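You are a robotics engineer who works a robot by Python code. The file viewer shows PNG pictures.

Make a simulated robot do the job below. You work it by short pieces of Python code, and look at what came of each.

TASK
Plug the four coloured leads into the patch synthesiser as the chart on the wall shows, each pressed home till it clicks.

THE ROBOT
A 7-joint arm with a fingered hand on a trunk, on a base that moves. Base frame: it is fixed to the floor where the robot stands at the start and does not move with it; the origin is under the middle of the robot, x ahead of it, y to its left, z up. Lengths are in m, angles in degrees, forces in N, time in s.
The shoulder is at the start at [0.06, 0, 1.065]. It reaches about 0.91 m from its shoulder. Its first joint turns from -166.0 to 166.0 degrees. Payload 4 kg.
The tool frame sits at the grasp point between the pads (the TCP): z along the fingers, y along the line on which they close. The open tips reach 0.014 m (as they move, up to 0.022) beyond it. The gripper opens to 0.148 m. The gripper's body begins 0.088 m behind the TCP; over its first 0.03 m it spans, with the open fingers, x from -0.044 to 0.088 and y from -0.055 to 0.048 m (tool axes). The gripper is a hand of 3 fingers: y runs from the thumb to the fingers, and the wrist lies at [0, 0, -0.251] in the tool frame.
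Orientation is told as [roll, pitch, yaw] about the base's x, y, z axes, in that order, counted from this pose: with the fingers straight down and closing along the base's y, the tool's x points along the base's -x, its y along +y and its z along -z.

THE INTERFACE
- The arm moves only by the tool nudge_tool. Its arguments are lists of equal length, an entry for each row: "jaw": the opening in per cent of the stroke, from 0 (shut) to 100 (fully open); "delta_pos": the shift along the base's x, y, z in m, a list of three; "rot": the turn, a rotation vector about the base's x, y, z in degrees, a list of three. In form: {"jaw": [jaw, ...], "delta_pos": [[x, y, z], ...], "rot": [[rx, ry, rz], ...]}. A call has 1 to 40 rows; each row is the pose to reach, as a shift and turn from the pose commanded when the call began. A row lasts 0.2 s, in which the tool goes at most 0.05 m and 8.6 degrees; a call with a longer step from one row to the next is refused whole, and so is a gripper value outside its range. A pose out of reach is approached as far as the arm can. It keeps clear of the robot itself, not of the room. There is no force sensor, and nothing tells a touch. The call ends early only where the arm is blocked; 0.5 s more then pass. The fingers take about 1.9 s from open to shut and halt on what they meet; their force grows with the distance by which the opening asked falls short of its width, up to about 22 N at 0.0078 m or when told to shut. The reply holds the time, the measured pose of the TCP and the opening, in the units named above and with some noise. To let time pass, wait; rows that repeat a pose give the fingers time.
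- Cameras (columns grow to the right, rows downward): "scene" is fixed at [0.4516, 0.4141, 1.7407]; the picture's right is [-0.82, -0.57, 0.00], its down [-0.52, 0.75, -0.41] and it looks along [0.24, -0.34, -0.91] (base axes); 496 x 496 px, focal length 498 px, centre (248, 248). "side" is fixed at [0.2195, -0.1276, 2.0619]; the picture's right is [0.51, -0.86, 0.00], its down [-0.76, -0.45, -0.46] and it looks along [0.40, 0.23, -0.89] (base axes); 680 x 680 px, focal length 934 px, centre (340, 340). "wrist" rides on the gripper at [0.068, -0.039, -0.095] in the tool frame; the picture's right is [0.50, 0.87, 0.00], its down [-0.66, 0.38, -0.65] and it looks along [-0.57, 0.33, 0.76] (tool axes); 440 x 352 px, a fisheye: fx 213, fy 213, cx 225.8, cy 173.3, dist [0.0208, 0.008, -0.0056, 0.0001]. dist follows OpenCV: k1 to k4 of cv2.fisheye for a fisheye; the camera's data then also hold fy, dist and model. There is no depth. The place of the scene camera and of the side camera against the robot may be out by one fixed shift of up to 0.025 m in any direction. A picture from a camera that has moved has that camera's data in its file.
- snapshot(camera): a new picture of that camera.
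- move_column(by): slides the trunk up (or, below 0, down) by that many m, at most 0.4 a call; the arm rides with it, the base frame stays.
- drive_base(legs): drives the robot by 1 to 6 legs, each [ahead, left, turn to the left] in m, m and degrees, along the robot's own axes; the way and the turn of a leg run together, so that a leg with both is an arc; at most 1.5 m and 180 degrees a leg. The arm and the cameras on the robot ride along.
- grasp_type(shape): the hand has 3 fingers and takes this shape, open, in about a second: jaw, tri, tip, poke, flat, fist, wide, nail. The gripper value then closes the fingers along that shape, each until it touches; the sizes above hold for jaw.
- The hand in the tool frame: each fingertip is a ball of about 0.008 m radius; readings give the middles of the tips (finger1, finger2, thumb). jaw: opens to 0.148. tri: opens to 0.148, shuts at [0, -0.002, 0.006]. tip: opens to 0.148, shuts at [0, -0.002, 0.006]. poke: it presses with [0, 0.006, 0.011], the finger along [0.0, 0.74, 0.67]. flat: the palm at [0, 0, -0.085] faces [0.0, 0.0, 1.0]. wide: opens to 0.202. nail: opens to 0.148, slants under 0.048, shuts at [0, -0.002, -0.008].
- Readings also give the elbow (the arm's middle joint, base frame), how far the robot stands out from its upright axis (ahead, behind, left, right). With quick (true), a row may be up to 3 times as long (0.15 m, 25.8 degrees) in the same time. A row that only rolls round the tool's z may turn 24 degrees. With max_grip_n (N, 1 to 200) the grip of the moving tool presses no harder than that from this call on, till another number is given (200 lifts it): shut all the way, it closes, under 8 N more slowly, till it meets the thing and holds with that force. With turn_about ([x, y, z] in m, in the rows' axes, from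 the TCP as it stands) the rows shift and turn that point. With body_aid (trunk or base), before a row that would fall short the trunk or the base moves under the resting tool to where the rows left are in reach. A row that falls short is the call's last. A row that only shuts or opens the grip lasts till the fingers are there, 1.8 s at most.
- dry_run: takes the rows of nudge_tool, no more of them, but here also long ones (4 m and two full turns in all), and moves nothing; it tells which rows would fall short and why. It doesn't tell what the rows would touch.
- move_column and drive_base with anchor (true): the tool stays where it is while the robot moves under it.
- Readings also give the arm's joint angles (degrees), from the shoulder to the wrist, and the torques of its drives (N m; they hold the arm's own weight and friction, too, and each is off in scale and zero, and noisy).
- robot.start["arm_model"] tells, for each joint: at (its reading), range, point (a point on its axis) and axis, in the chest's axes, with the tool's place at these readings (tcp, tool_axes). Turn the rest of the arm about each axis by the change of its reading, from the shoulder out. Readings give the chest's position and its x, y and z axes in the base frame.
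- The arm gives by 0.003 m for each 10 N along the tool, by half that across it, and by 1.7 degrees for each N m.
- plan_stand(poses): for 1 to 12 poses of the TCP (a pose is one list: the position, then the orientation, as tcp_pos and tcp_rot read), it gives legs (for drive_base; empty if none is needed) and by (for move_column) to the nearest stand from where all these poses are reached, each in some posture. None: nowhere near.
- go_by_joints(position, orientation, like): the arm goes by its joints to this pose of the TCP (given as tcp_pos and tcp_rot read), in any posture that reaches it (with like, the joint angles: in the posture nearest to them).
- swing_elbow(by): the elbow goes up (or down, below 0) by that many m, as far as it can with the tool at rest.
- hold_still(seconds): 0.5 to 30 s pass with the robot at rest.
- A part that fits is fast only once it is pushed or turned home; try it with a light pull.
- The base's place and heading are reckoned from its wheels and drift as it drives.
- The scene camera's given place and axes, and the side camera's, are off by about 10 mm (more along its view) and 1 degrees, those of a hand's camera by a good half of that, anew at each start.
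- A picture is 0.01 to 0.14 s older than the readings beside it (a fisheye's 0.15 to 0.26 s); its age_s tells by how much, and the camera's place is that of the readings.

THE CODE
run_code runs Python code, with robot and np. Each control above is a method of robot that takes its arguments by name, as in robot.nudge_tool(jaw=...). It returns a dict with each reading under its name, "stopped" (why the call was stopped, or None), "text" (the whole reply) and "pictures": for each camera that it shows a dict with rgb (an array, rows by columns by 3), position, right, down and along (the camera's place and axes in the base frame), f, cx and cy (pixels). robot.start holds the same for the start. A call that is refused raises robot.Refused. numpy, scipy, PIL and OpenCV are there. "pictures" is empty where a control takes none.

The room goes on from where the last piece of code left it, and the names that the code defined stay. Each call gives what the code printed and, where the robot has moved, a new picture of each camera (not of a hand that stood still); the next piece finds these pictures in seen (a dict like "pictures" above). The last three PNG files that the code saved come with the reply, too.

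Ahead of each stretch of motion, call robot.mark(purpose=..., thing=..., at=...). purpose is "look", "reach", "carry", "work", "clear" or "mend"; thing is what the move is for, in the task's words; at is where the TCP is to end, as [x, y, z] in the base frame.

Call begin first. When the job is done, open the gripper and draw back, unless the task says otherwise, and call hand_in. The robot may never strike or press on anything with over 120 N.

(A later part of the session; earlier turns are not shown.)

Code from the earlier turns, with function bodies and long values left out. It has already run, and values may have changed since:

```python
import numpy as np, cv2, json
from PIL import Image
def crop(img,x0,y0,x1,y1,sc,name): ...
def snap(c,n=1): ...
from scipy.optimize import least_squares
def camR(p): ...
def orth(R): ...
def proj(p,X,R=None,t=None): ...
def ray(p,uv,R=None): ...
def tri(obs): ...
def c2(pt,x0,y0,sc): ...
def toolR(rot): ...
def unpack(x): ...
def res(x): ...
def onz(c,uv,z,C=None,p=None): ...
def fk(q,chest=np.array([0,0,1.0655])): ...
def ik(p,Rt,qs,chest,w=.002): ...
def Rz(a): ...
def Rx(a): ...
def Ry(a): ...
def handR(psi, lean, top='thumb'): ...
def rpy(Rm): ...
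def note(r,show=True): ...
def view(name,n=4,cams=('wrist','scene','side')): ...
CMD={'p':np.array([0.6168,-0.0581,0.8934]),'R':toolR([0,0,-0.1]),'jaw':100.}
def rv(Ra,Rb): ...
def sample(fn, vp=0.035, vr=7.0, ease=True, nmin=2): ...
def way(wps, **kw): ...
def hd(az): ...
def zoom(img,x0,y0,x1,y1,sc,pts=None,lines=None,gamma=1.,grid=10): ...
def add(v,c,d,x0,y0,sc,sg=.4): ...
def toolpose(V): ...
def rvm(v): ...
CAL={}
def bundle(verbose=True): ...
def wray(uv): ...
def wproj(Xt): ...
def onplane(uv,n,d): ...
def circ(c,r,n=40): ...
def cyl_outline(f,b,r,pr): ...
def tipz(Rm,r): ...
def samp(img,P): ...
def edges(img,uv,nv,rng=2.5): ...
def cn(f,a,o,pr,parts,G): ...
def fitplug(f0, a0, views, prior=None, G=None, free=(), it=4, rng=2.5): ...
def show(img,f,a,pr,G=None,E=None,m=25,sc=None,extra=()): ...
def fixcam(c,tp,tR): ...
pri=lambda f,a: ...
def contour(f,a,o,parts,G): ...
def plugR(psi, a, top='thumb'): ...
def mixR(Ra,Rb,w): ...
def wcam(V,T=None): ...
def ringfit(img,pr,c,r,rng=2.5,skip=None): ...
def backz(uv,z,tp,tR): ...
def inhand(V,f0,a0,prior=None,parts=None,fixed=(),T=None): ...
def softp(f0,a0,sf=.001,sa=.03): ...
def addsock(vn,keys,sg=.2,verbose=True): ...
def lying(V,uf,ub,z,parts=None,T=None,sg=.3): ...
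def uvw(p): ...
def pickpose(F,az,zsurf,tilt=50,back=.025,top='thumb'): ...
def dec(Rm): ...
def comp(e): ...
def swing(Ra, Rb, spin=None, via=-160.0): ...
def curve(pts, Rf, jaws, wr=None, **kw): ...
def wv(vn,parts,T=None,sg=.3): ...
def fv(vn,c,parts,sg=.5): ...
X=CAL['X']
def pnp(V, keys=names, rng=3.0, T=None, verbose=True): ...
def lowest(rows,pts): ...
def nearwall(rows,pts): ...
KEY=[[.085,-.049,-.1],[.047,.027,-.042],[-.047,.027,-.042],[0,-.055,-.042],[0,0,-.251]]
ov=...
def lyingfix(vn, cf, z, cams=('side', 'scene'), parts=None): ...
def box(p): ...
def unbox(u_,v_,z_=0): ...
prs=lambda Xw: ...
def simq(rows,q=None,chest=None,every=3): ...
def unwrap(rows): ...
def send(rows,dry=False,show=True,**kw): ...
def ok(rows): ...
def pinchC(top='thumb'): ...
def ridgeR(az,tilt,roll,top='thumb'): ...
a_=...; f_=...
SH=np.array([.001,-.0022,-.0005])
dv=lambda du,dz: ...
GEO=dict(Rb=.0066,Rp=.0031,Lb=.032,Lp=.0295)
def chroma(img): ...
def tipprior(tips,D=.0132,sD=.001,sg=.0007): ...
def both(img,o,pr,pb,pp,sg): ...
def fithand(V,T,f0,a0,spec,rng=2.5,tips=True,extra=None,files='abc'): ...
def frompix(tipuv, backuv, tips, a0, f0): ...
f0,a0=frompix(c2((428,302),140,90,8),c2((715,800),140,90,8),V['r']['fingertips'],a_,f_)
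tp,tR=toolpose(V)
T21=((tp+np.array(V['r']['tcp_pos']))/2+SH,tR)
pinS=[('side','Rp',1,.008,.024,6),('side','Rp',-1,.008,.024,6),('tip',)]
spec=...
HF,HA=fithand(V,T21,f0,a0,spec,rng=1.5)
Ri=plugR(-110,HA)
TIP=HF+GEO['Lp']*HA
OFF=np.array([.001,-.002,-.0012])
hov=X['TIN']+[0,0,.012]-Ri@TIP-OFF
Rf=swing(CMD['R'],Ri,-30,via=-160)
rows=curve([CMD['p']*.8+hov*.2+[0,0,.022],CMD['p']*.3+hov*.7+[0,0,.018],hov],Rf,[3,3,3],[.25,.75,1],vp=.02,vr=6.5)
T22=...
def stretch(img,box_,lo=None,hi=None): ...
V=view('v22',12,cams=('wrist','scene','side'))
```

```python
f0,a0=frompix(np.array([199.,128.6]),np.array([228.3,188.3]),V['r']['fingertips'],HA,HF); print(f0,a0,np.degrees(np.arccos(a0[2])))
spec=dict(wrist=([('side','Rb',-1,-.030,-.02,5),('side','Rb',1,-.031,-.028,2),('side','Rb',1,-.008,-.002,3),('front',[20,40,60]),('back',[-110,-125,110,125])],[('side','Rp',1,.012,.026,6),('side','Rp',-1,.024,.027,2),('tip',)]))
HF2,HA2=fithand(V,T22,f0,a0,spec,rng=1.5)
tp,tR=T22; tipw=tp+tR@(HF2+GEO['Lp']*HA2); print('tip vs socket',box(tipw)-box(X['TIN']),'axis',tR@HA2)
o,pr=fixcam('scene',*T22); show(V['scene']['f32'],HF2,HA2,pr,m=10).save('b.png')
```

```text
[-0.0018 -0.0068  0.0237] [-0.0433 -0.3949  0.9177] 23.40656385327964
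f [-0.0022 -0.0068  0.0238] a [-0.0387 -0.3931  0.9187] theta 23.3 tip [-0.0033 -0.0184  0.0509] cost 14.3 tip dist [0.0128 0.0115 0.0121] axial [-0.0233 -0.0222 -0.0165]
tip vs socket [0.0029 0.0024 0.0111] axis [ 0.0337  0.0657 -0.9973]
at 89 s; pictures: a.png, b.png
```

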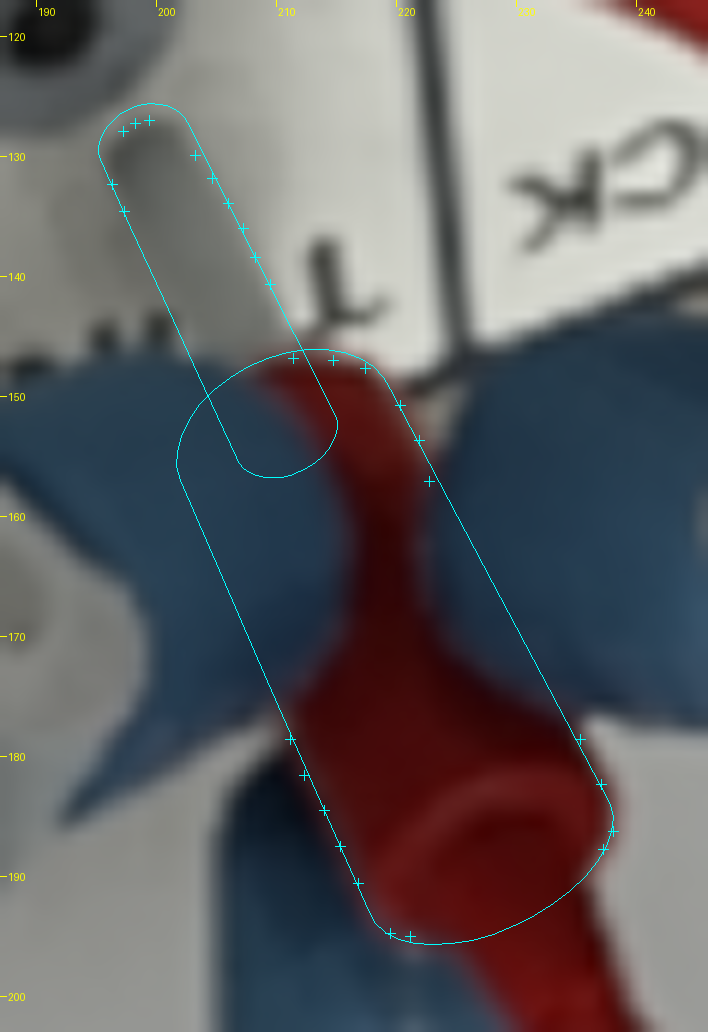

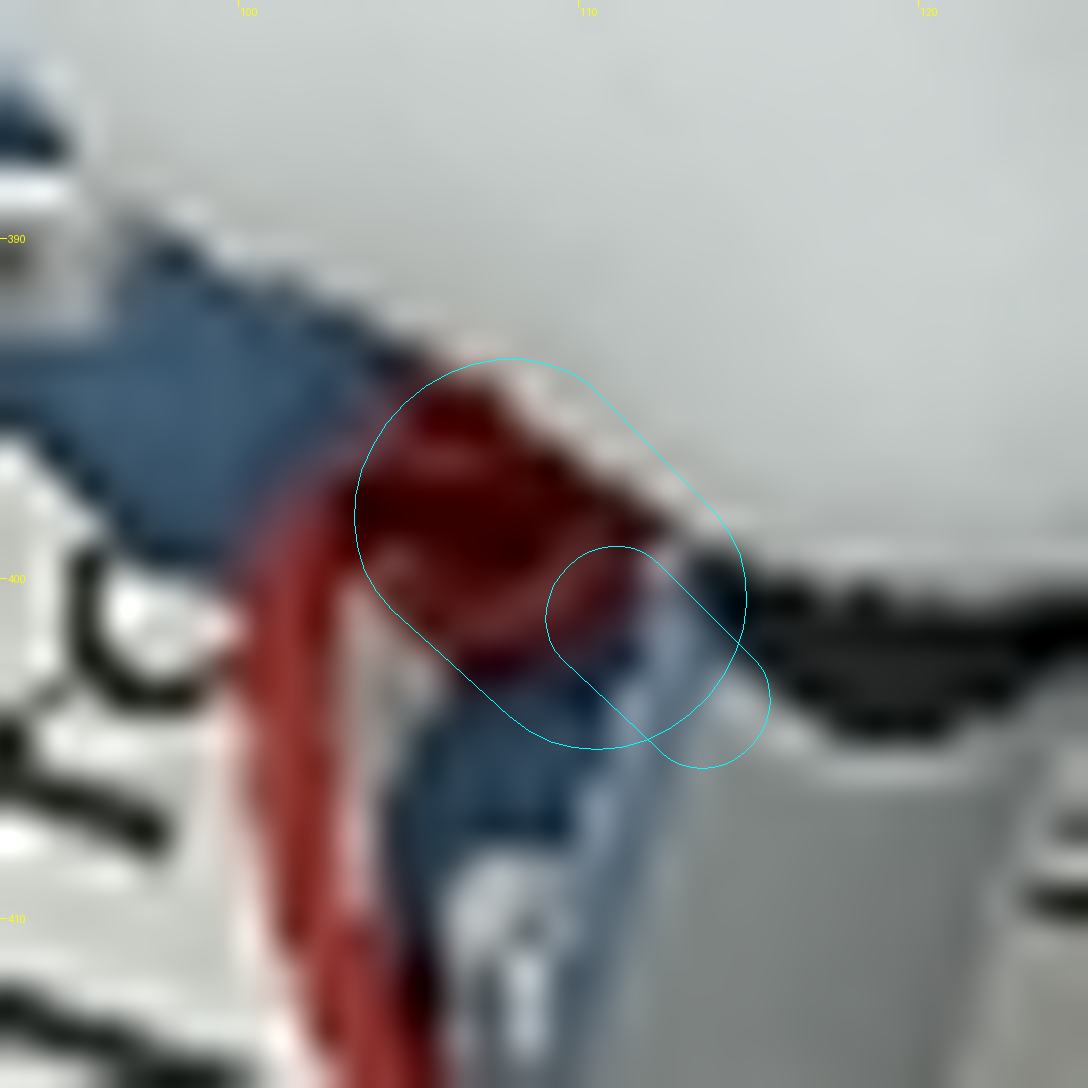

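```python
def aim(T,f,a,sock,h,gain=1.):
    tp,tR=T; w=tR@a; ax=np.cross(w,[0,0,-1]); dR=rvm(gain*ax/max(np.linalg.norm(ax),1e-9)*np.arcsin(np.linalg.norm(ax)))
    pn=CAL['X'][sock]+[0,0,h]-dR@tR@(f+GEO['Lp']*a)
    return CMD['p']+(pn-tp),dR@CMD['R']
HF,HA=HF2,HA2
pc,Rc=aim(T22,HF,HA,'TIN',.002)
rows=way([(pc,Rc,3)],vp=.004,vr=2); print(len(rows))
send(rows); V=view('v23',10); T23=pnp(V)
def tipview(V,T,f,a,sock,fn='a.png',lo=None,hi=None):
    tp,tR=T; s_=(CAL['X'][sock]-tp)@tR; c=wproj(s_)[0].astype(int); bx=(c[0]-28,c[1]-22,c[0]+32,c[1]+38)
    img=V['wrist']['f32']; st=stretch(img,bx,lo or 20,hi or np.percentile(img[bx[1]:bx[3],bx[0]:bx[2]].mean(2),80))
    up=wproj(np.array([s_-h*(np.array([0,0,-1.])@tR) for h in(0,.03)]))
    A=zoom(st,*bx,11,grid=5); B=zoom(st,*bx,11,grid=5,lines=[cyl_outline(f+GEO['Lp']*a,f,GEO['Rp'],wproj),cyl_outline(f,f-GEO['Lb']*a,GEO['Rb'],wproj),up],pts=[wproj(s_)[0]])
    im=Image.new('RGB',(A.width*2,A.height)); im.paste(A,(0,0)); im.paste(B,(A.width,0)); im.save(fn)
    tipw=tp+tR@(f+GEO['Lp']*a); print('tip vs socket mm',((box(tipw)-box(CAL['X'][sock]))*1000).round(1),'axis',(tR@a).round(3))
tipview(V,T23,HF,HA,'TIN')
```

```text
5
t 90.9 err mm [-0.9  0.1 -1.8] deg [ 0.1 -0.1 -0.3] w 0.0168 tips [[11.3, 4.2, 3.7], [-11.8, 6.6, 4.9], [-0.8, -11.4, 3.9]] 
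  q [-24.7, 18.8, 5.4, 80.1, 16.5, 65.1, -44.6] tau [0.49, -13.31, 0.61, -6.65, 0.43, -0.35, 0.02]
pnp ['FAST', 'TIN', 'FIN', 'EIN', 'LEFT', 'SLOW', 'TOUT', 'FOUT', 'EOUT'] shift mm [ 0.6 -3.1  0.8] deg [-0.01 -0.01 -0.08] cost 1.7
tip vs socket mm [-0.1 -0.3  3.5] axis [ 0.002  0.008 -1.   ]
at 91 s; pictures: scene, wrist, side, a.png
```

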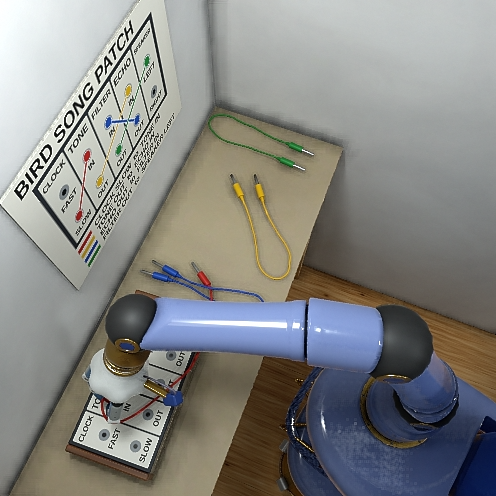

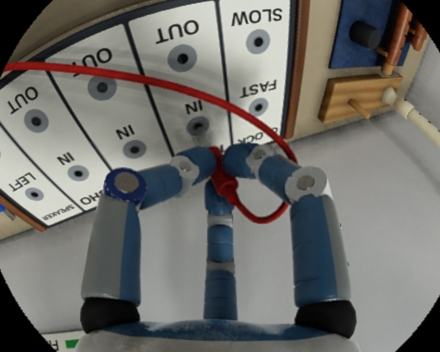

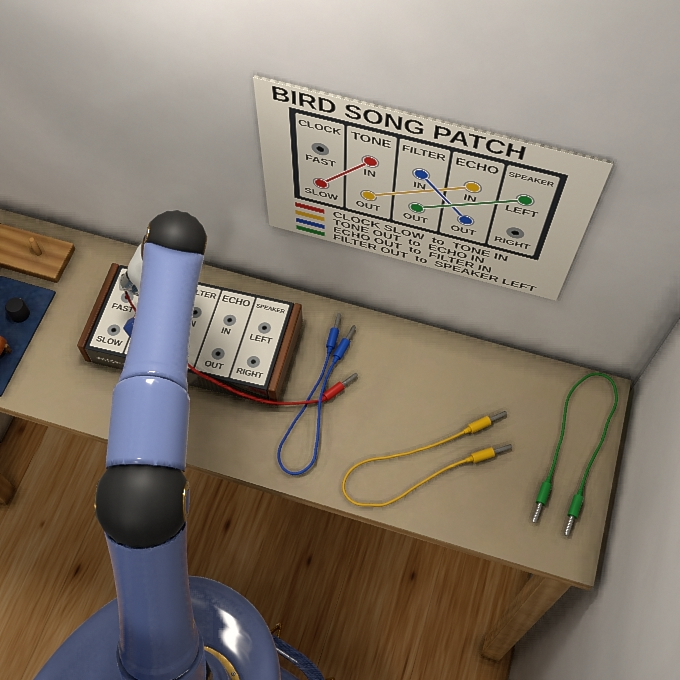

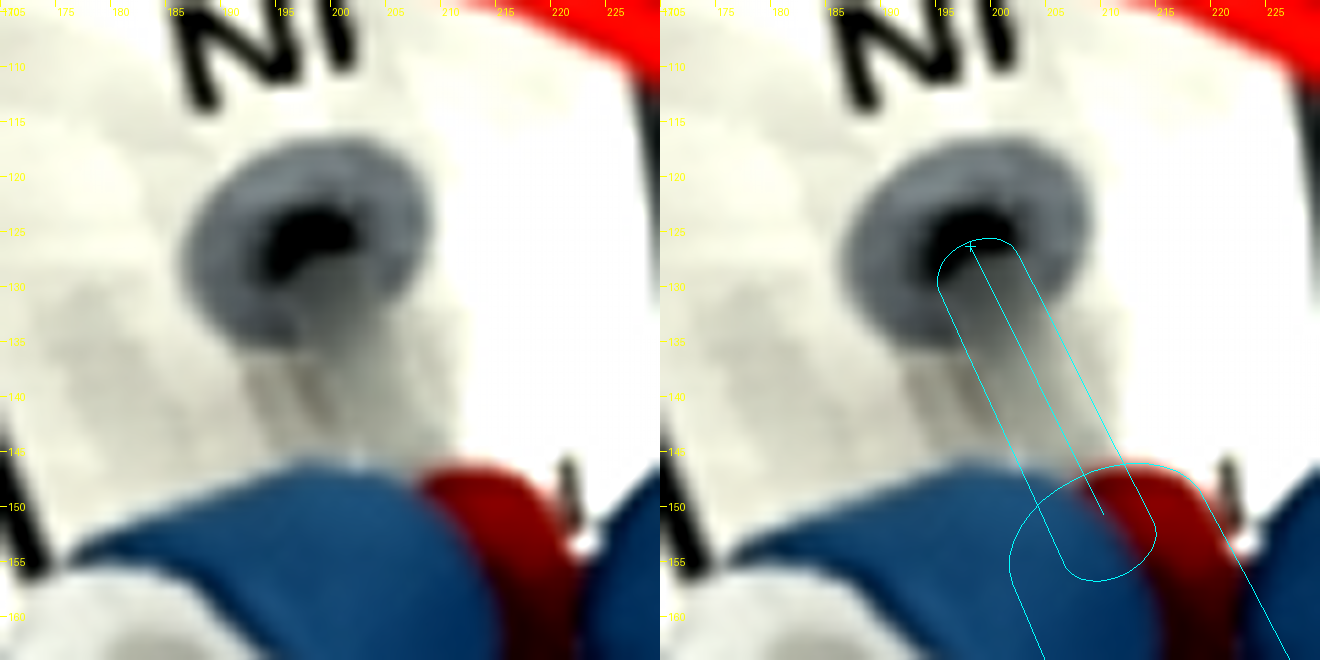

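```python
robot.mark(purpose='work',thing='red lead',at=list(CMD['p']+[0,0,-.033]))
p0=CMD['p'].copy(); Rc=CMD['R']
send([(p0+[0,0.0003,-z],Rc,3) for z in(.002,.005,.008,.011,.013)])
V=view('v24',8); T24=pnp(V); tipview(V,T24,HF,HA,'TIN')
```

```text
t 92.2 err mm [-0.8 -0.8 -0.4] deg [ 0.2 -0.2 -0.4] w 0.0168 tips [[11.3, 4.2, 3.7], [-11.8, 6.6, 4.9], [-0.8, -11.4, 3.9]] 
  q [-24.5, 19.0, 5.6, 82.0, 16.8, 63.0, -45.3] tau [0.33, -12.93, 0.53, -6.05, 0.27, -0.25, 0.05]
pnp ['FAST', 'TIN', 'FIN', 'EIN', 'LEFT', 'SLOW', 'TOUT', 'FOUT', 'EOUT'] shift mm [ 0.  -2.2  2. ] deg [0.02 0.05 0.01] cost 4.2
tip vs socket mm [ 0.4  0.1 -8.7] axis [ 0.002  0.01  -1.   ]
at 92 s; pictures: scene, wrist, side, a.png
```

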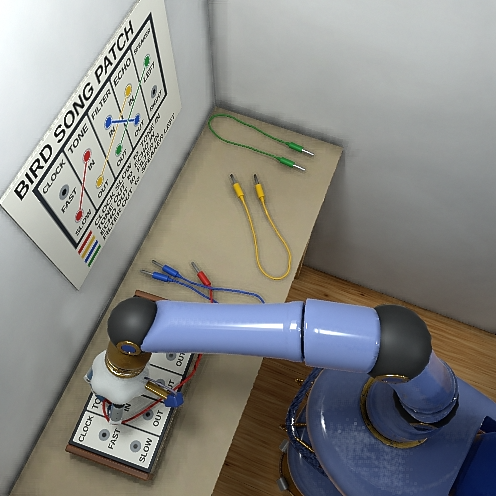

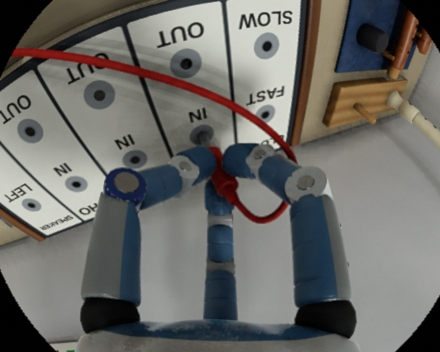

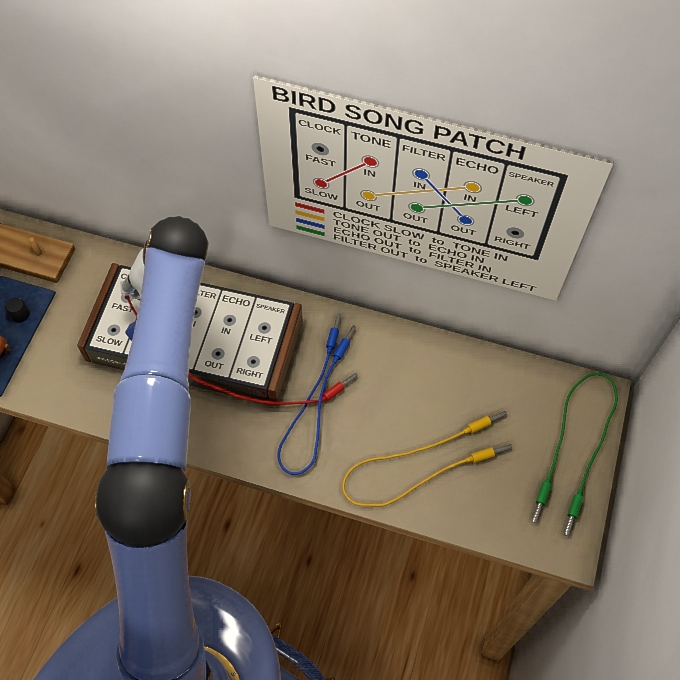

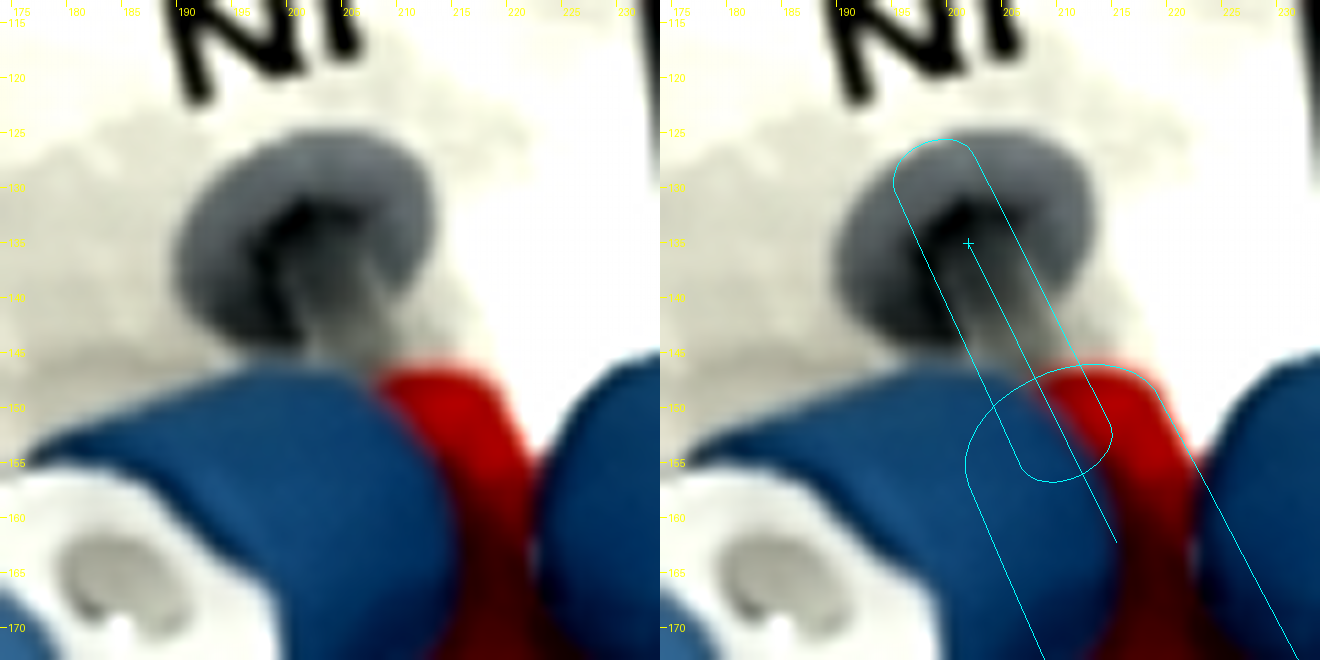

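```python
p0=CMD['p'].copy()
send([(p0+[0,0,-z],Rc,3) for z in(.004,.008,.012,.015,.017,.017)],max_grip_n=200)
V=view('v25',8); T25=pnp(V); tipview(V,T25,HF,HA,'TIN'); ov(V,HF,HA).save('b.png')
```

```text
t 93.4 err mm [0.1 0.1 5.1] deg [ 0.1 -0.1  0.3] w 0.0163 tips [[10.6, 4.5, 2.1], [-12.0, 6.9, 3.7], [0.2, -8.9, 2.5]] 
  q [-24.3, 19.5, 5.8, 83.4, 16.9, 61.5, -46.3] tau [-0.28, -6.91, 0.5, -2.13, -0.27, 0.24, 0.04]
pnp ['FAST', 'TIN', 'EIN', 'LEFT', 'SLOW', 'TOUT', 'FOUT', 'EOUT'] shift mm [ 0.2 -2.4  0.7] deg [ 0.04 -0.01 -0.23] cost 1.9
tip vs socket mm [ -0.   -0.5 -21.8] axis [ 0.001  0.007 -1.   ]
at 93 s; pictures: scene, wrist, side, a.png, b.png
```

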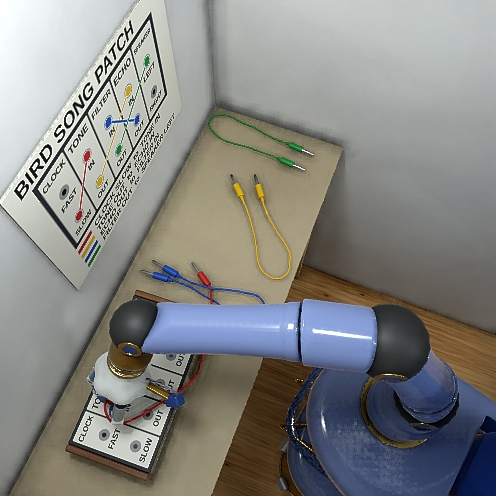

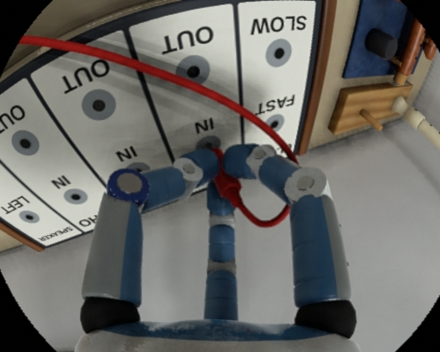

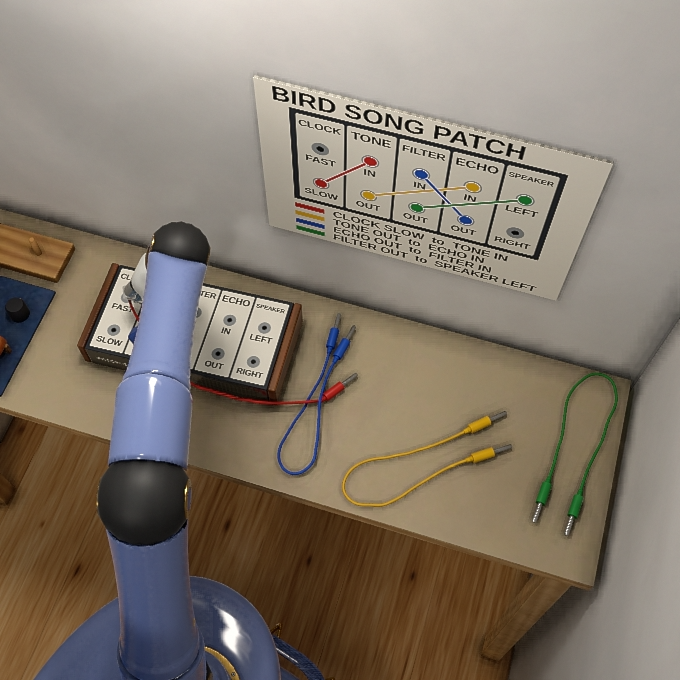

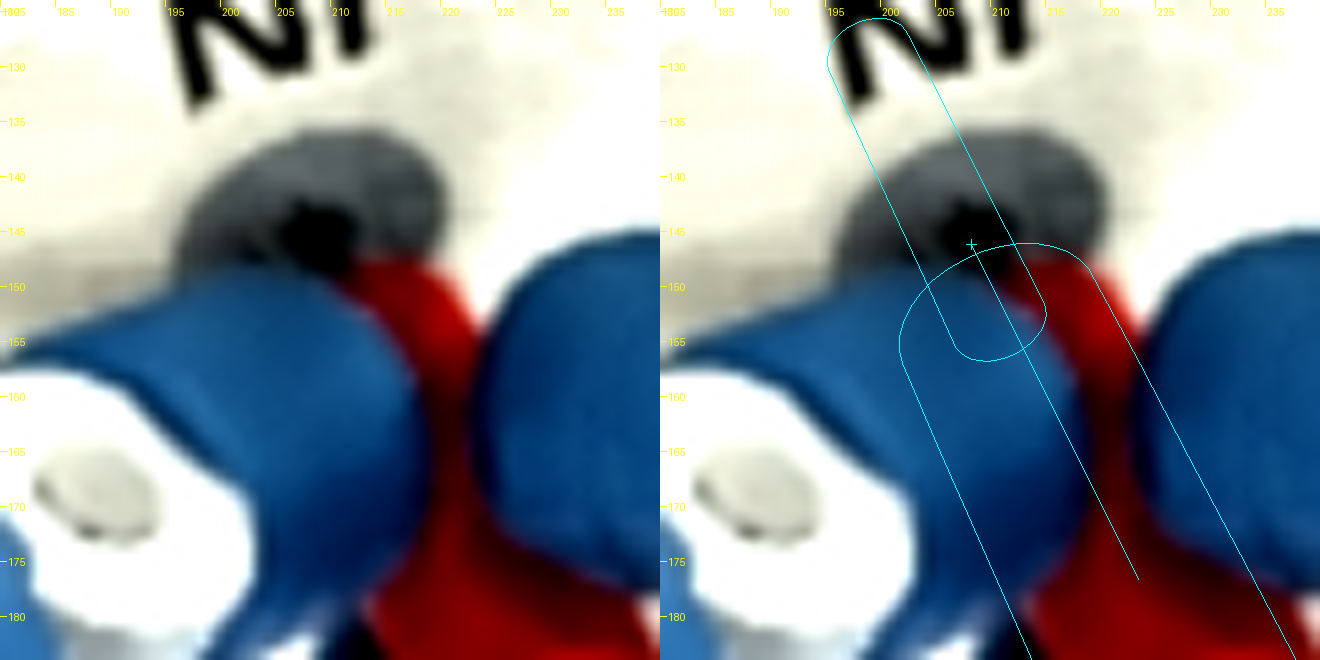

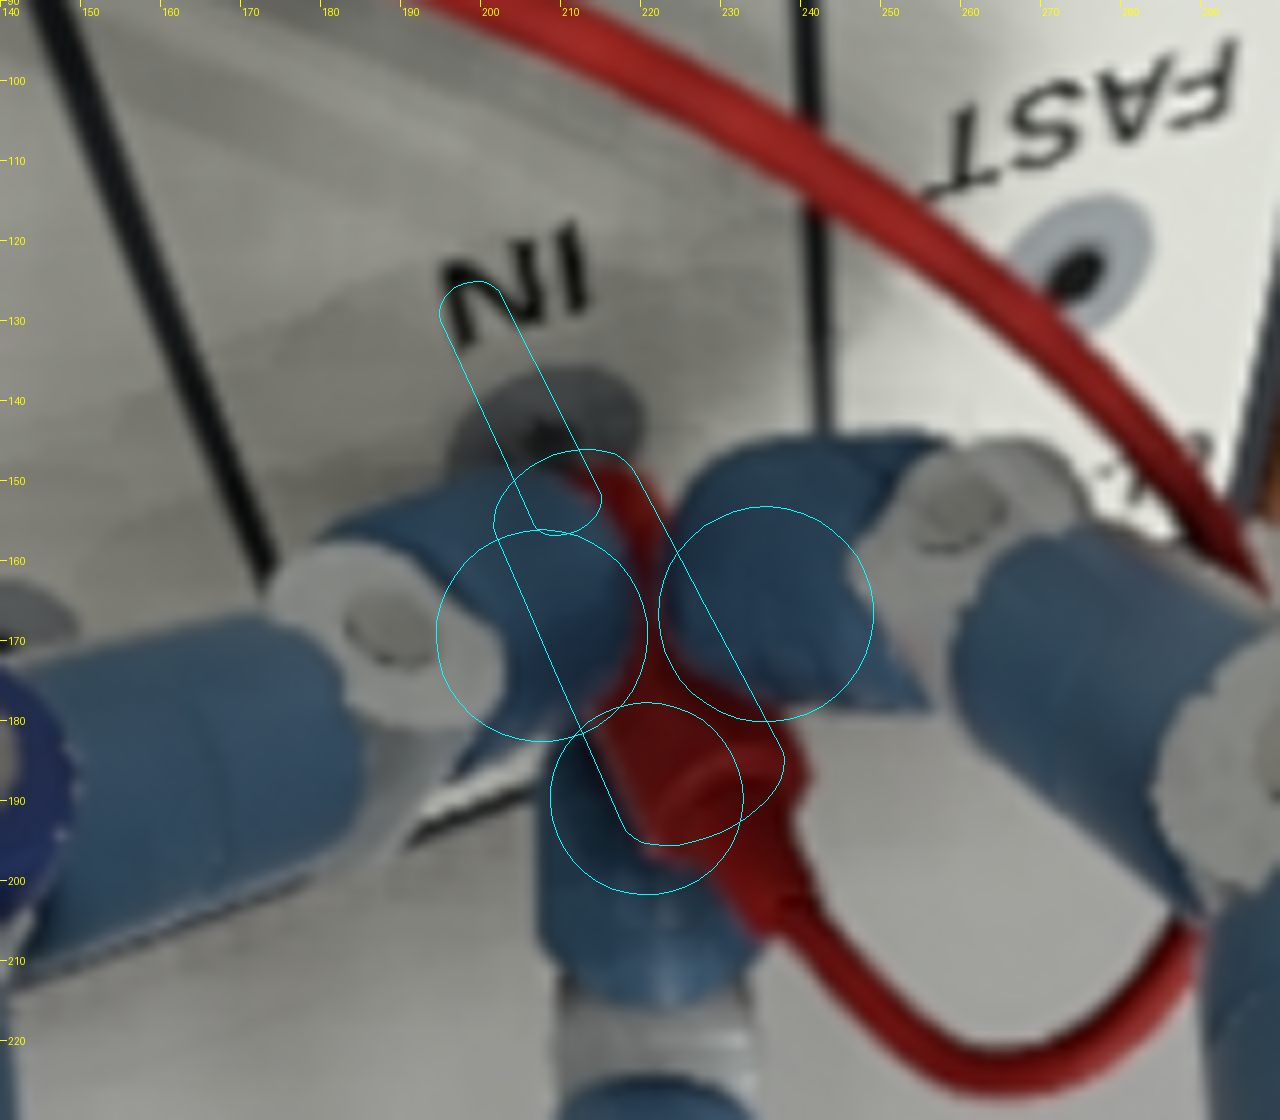

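```python
p0=CMD['p'].copy()
send([(p0+[0,0,-z],Rc,3) for z in(.002,.004,.005)])
V=view('v26',8); T26=pnp(V); tipview(V,T26,HF,HA,'TIN'); ov(V,HF,HA).save('b.png')
```

```text
t 94.1 err mm [-0.8 -1.3  4.8] deg [ 0.1 -0.1  0.2] w 0.0163 tips [[10.6, 4.5, 2.1], [-12.0, 6.9, 3.7], [0.0, -9.3, 3.6]] 
  q [-24.2, 19.6, 5.9, 84.1, 17.0, 60.7, -46.6] tau [-0.18, -8.46, 0.56, -3.11, -0.09, -0.03, 0.02]
pnp ['FAST', 'EIN', 'LEFT', 'SLOW', 'TOUT', 'FOUT', 'EOUT'] shift mm [ 0.6 -3.5  1.8] deg [-0.   -0.02 -0.05] cost 3.0
tip vs socket mm [  0.2  -0.7 -26.1] axis [-0.001  0.006 -1.   ]
at 94 s; pictures: scene, wrist, side, a.png, b.png
```

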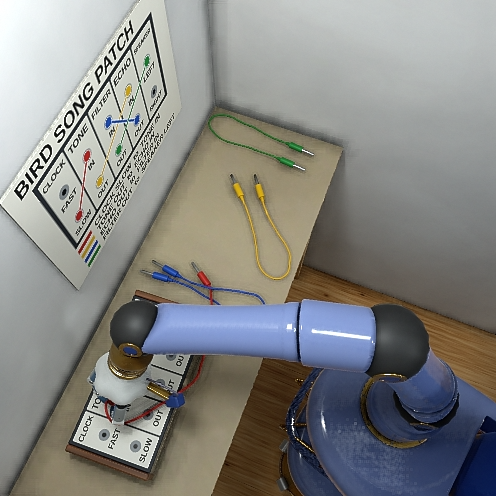

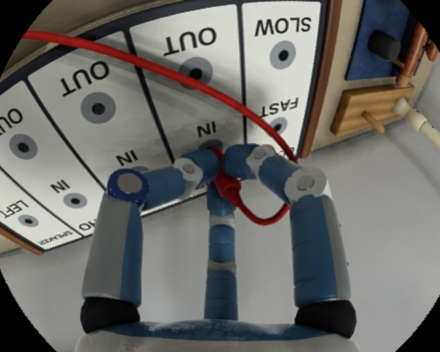

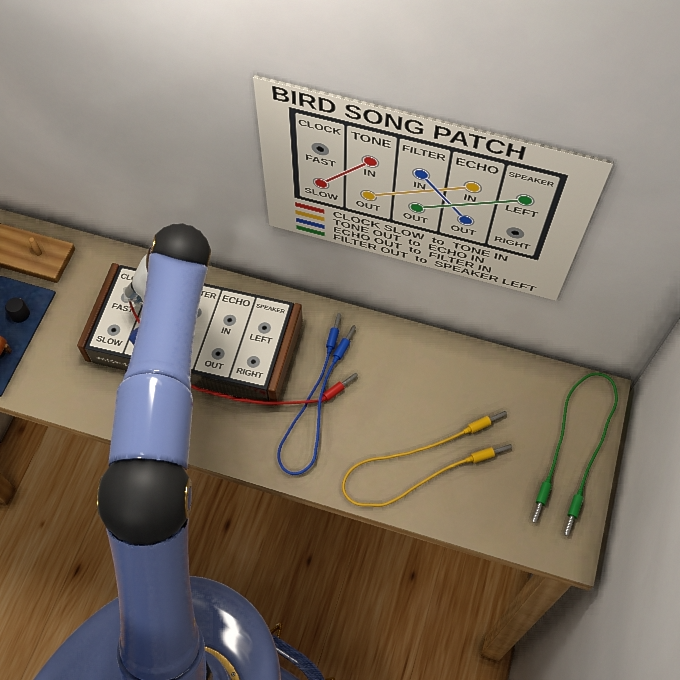

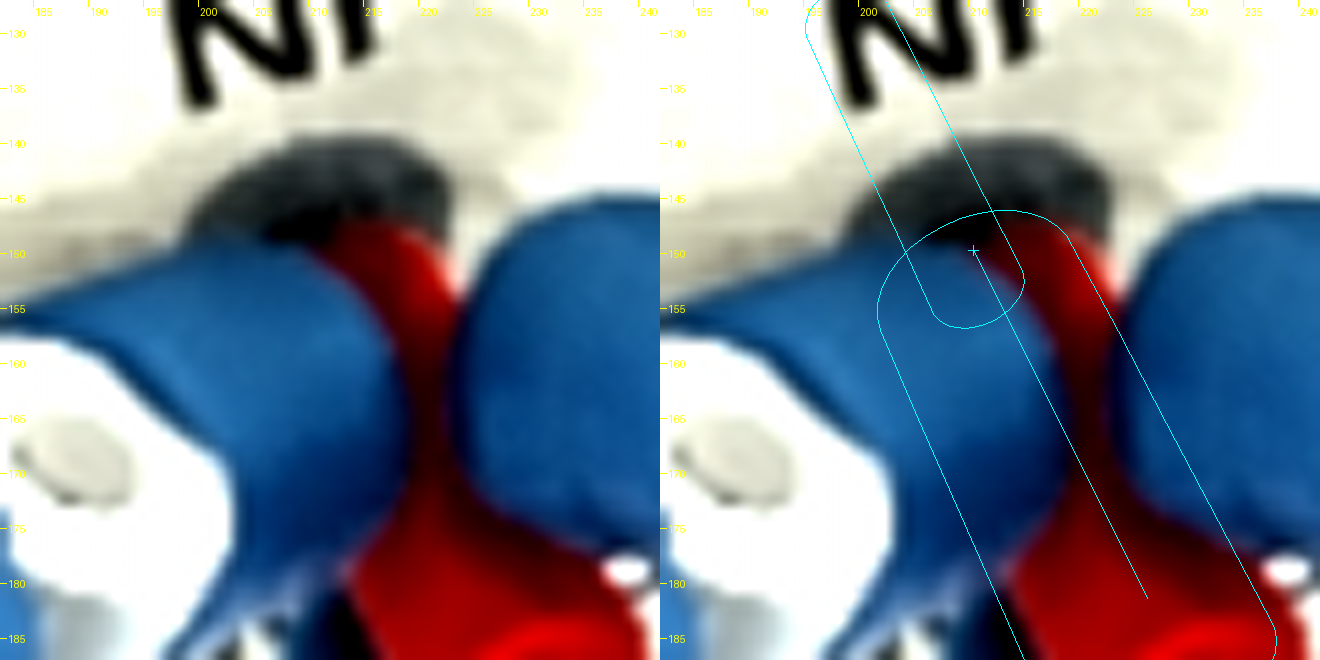

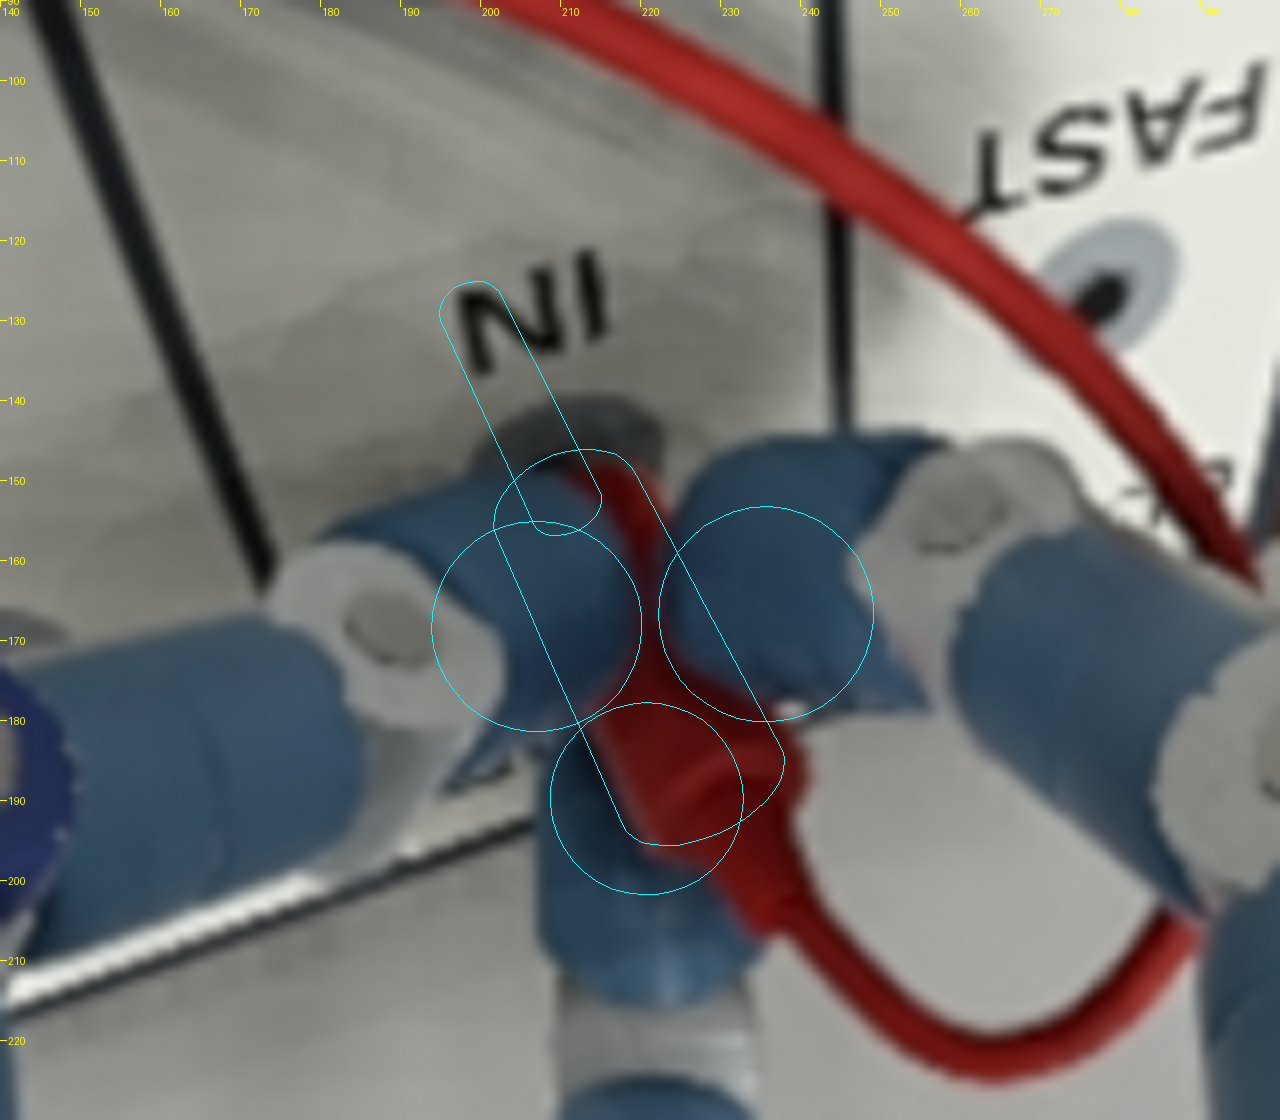

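```python
p0=CMD['p'].copy()
send([(p0+[0,0,-z],Rc,3) for z in(.003,.0055,.0075,.008)])
V=view('v27',8); T27=pnp(V); tipview(V,T27,HF,HA,'TIN'); ov(V,HF,HA).save('b.png')
```

```text
t 95.5 err mm [-0.4 -1.3  5.8] deg [ 0.3 -0.2  0.1] w 0.0163 tips [[11.3, 3.8, 2.0], [-12.9, 8.2, 3.7], [0.2, -8.5, 2.2]] 
  q [-24.1, 19.6, 6.0, 85.3, 17.3, 59.4, -47.0] tau [-1.25, -4.48, 0.66, -0.74, -0.43, 0.47, 0.09]
pnp ['FAST', 'EIN', 'LEFT', 'SLOW', 'TOUT', 'FOUT', 'EOUT'] shift mm [ 1.4 -2.7  0.2] deg [-0.05  0.04 -0.05] cost 0.9
tip vs socket mm [ -0.3  -1.  -33.1] axis [ 0.005  0.01  -1.   ]
at 95 s; pictures: scene, wrist, side, a.png, b.png
```

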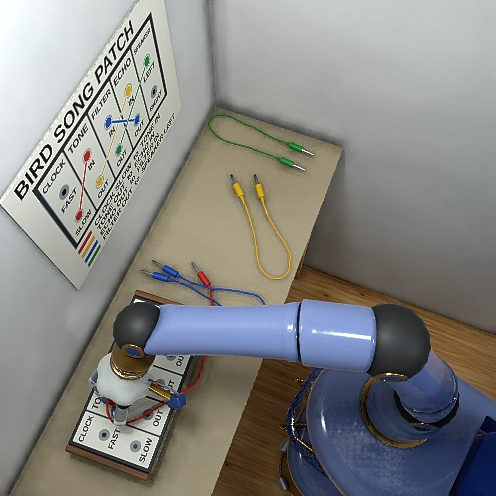

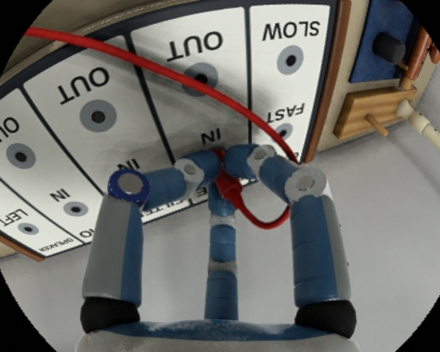

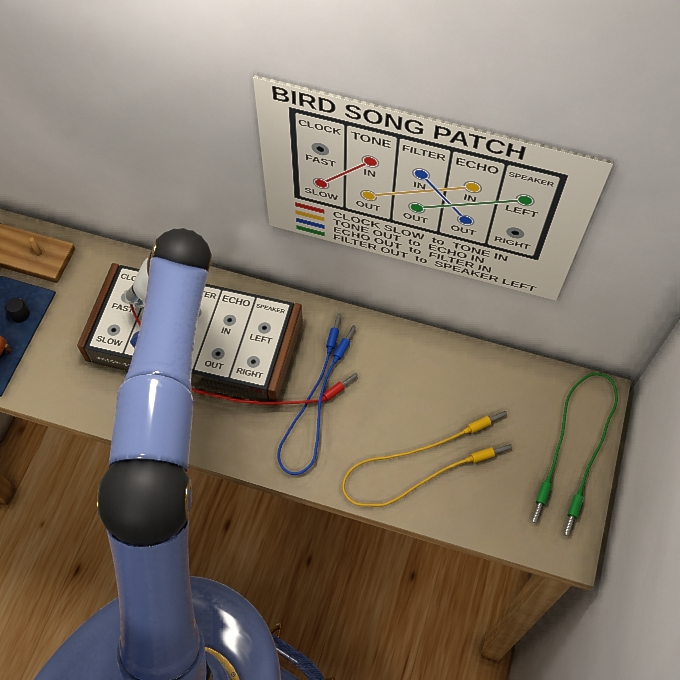

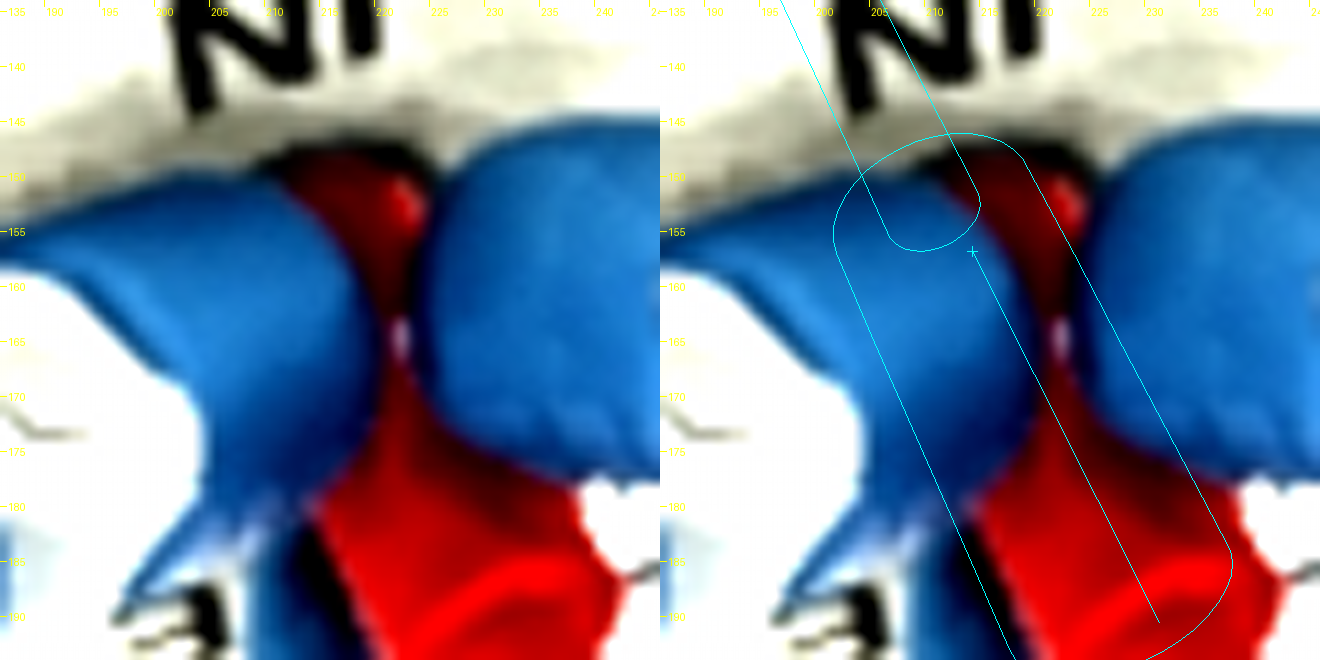

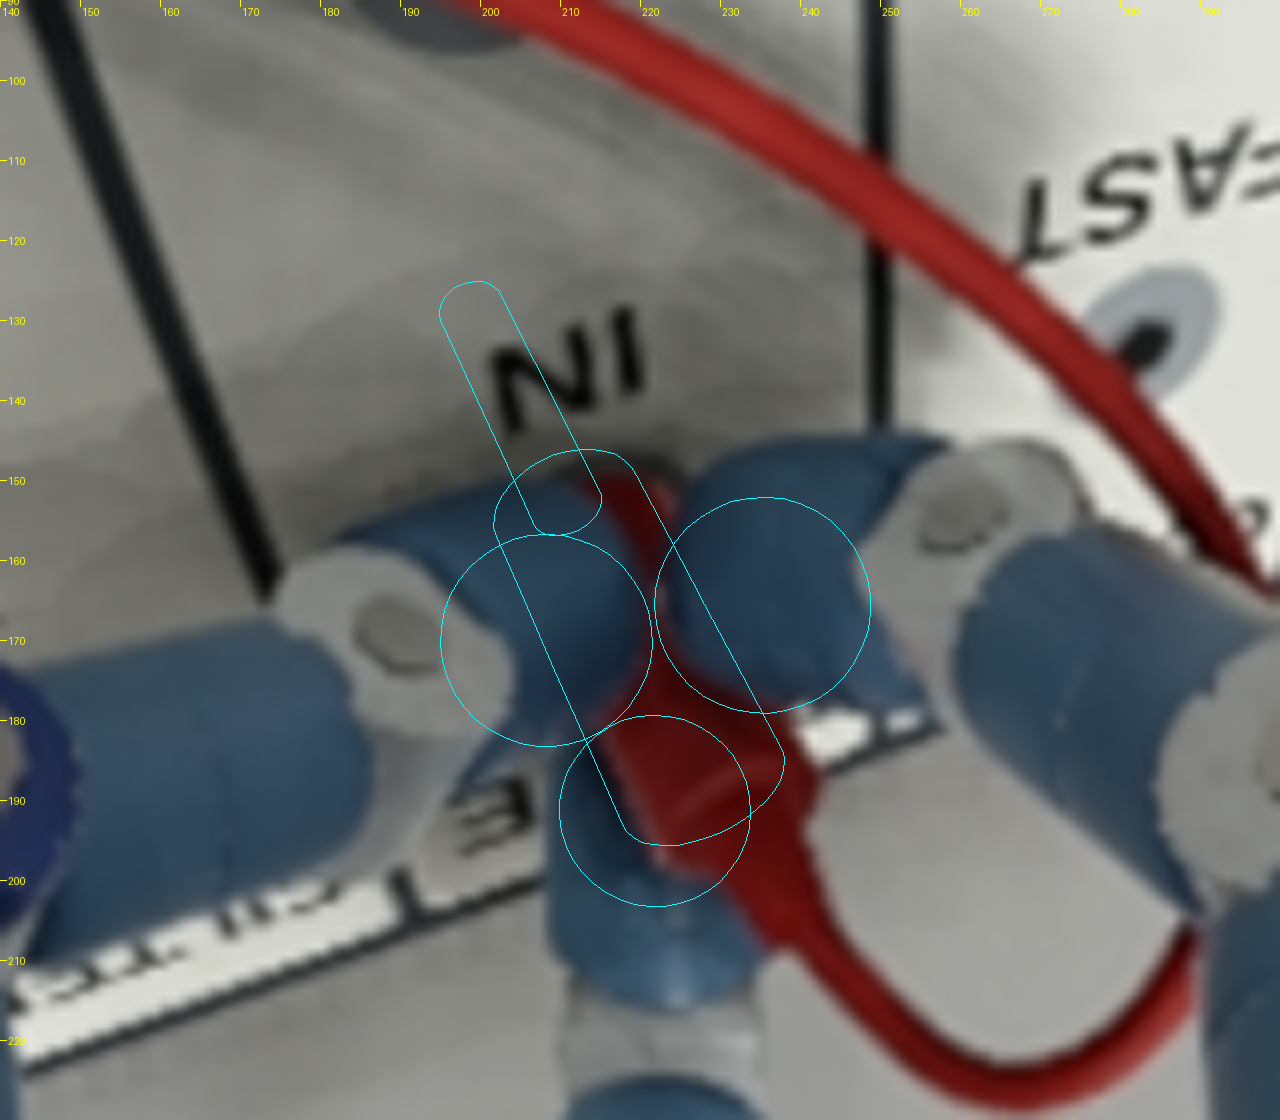

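```python
def standing(V,T,sock,parts=None,fn='a.png',tiltsd=.02):
    # height of the barrel's front over the panel, for a plug that stands in the socket
    S_=CAL['X'][sock]; img=V['wrist']['f32']; tp,tR=T; o=tp+tR@CAL['mp']; pr=wcam(V,T)
    pb=parts or [('side','Rb',-1,-.030,-.022,4),('side','Rb',1,-.031,-.028,2),('front',[20,35,50]),('back',[-110,-125,110,125])]
    pri=lambda f,a:np.r_[(f-S_)[:2]/.0003,a[:2]/tiltsd]
    f,a,Gx,E,so=fitplug(S_+[0,0,.0005],np.array([0,0,-1.]),[(chroma(img),o,pr,pb,.3)],pri,rng=2.5)
    print(sock,'barrel front over panel mm',round((f-S_)[2]*1000,1),'side',((f-S_)[:2]*1000).round(1),'axis',a.round(3),'cost',round(so.cost,1))
    if fn: show(img,f,a,pr,E=E[0],m=8).save(fn)
standing(V,T27,'TIN',fn=None)
p0=CMD['p'].copy()
send([(p0+[0,0,-z],Rc,3) for z in(.0015,.0025)])
V=view('v28',8); T28=pnp(V); tipview(V,T28,HF,HA,'TIN','b.png'); standing(V,T28,'TIN')
```

```text
TIN barrel front over panel mm -0.5 side [-0.  -0.2] axis [ 0.005 -0.001 -1.   ] cost 2.7
t 96.0 err mm [-0.9 -2.6  8. ] deg [ 0.4 -0.2  0.1] w 0.0164 tips [[11.3, 3.8, 2.0], [-11.3, 7.8, 3.5], [0.0, -8.6, 2.0]] 
  q [-24.0, 19.5, 6.0, 85.5, 17.3, 59.2, -47.1] tau [-0.5, -2.83, 0.69, 1.46, -0.64, 0.75, 0.0]
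pnp ['FAST', 'EIN', 'LEFT', 'SLOW', 'TOUT', 'FOUT', 'EOUT'] shift mm [ 0.8 -3.1  0.8] deg [-0.01  0.04 -0.06] cost 1.5
tip vs socket mm [ -0.2  -1.1 -33.4] axis [ 0.005  0.01  -1.   ]
TIN barrel front over panel mm -0.3 side [ 0.  -0.3] axis [ 0.011 -0.005 -1.   ] cost 2.7
at 96 s; pictures: scene, wrist, side, b.png, a.png
```

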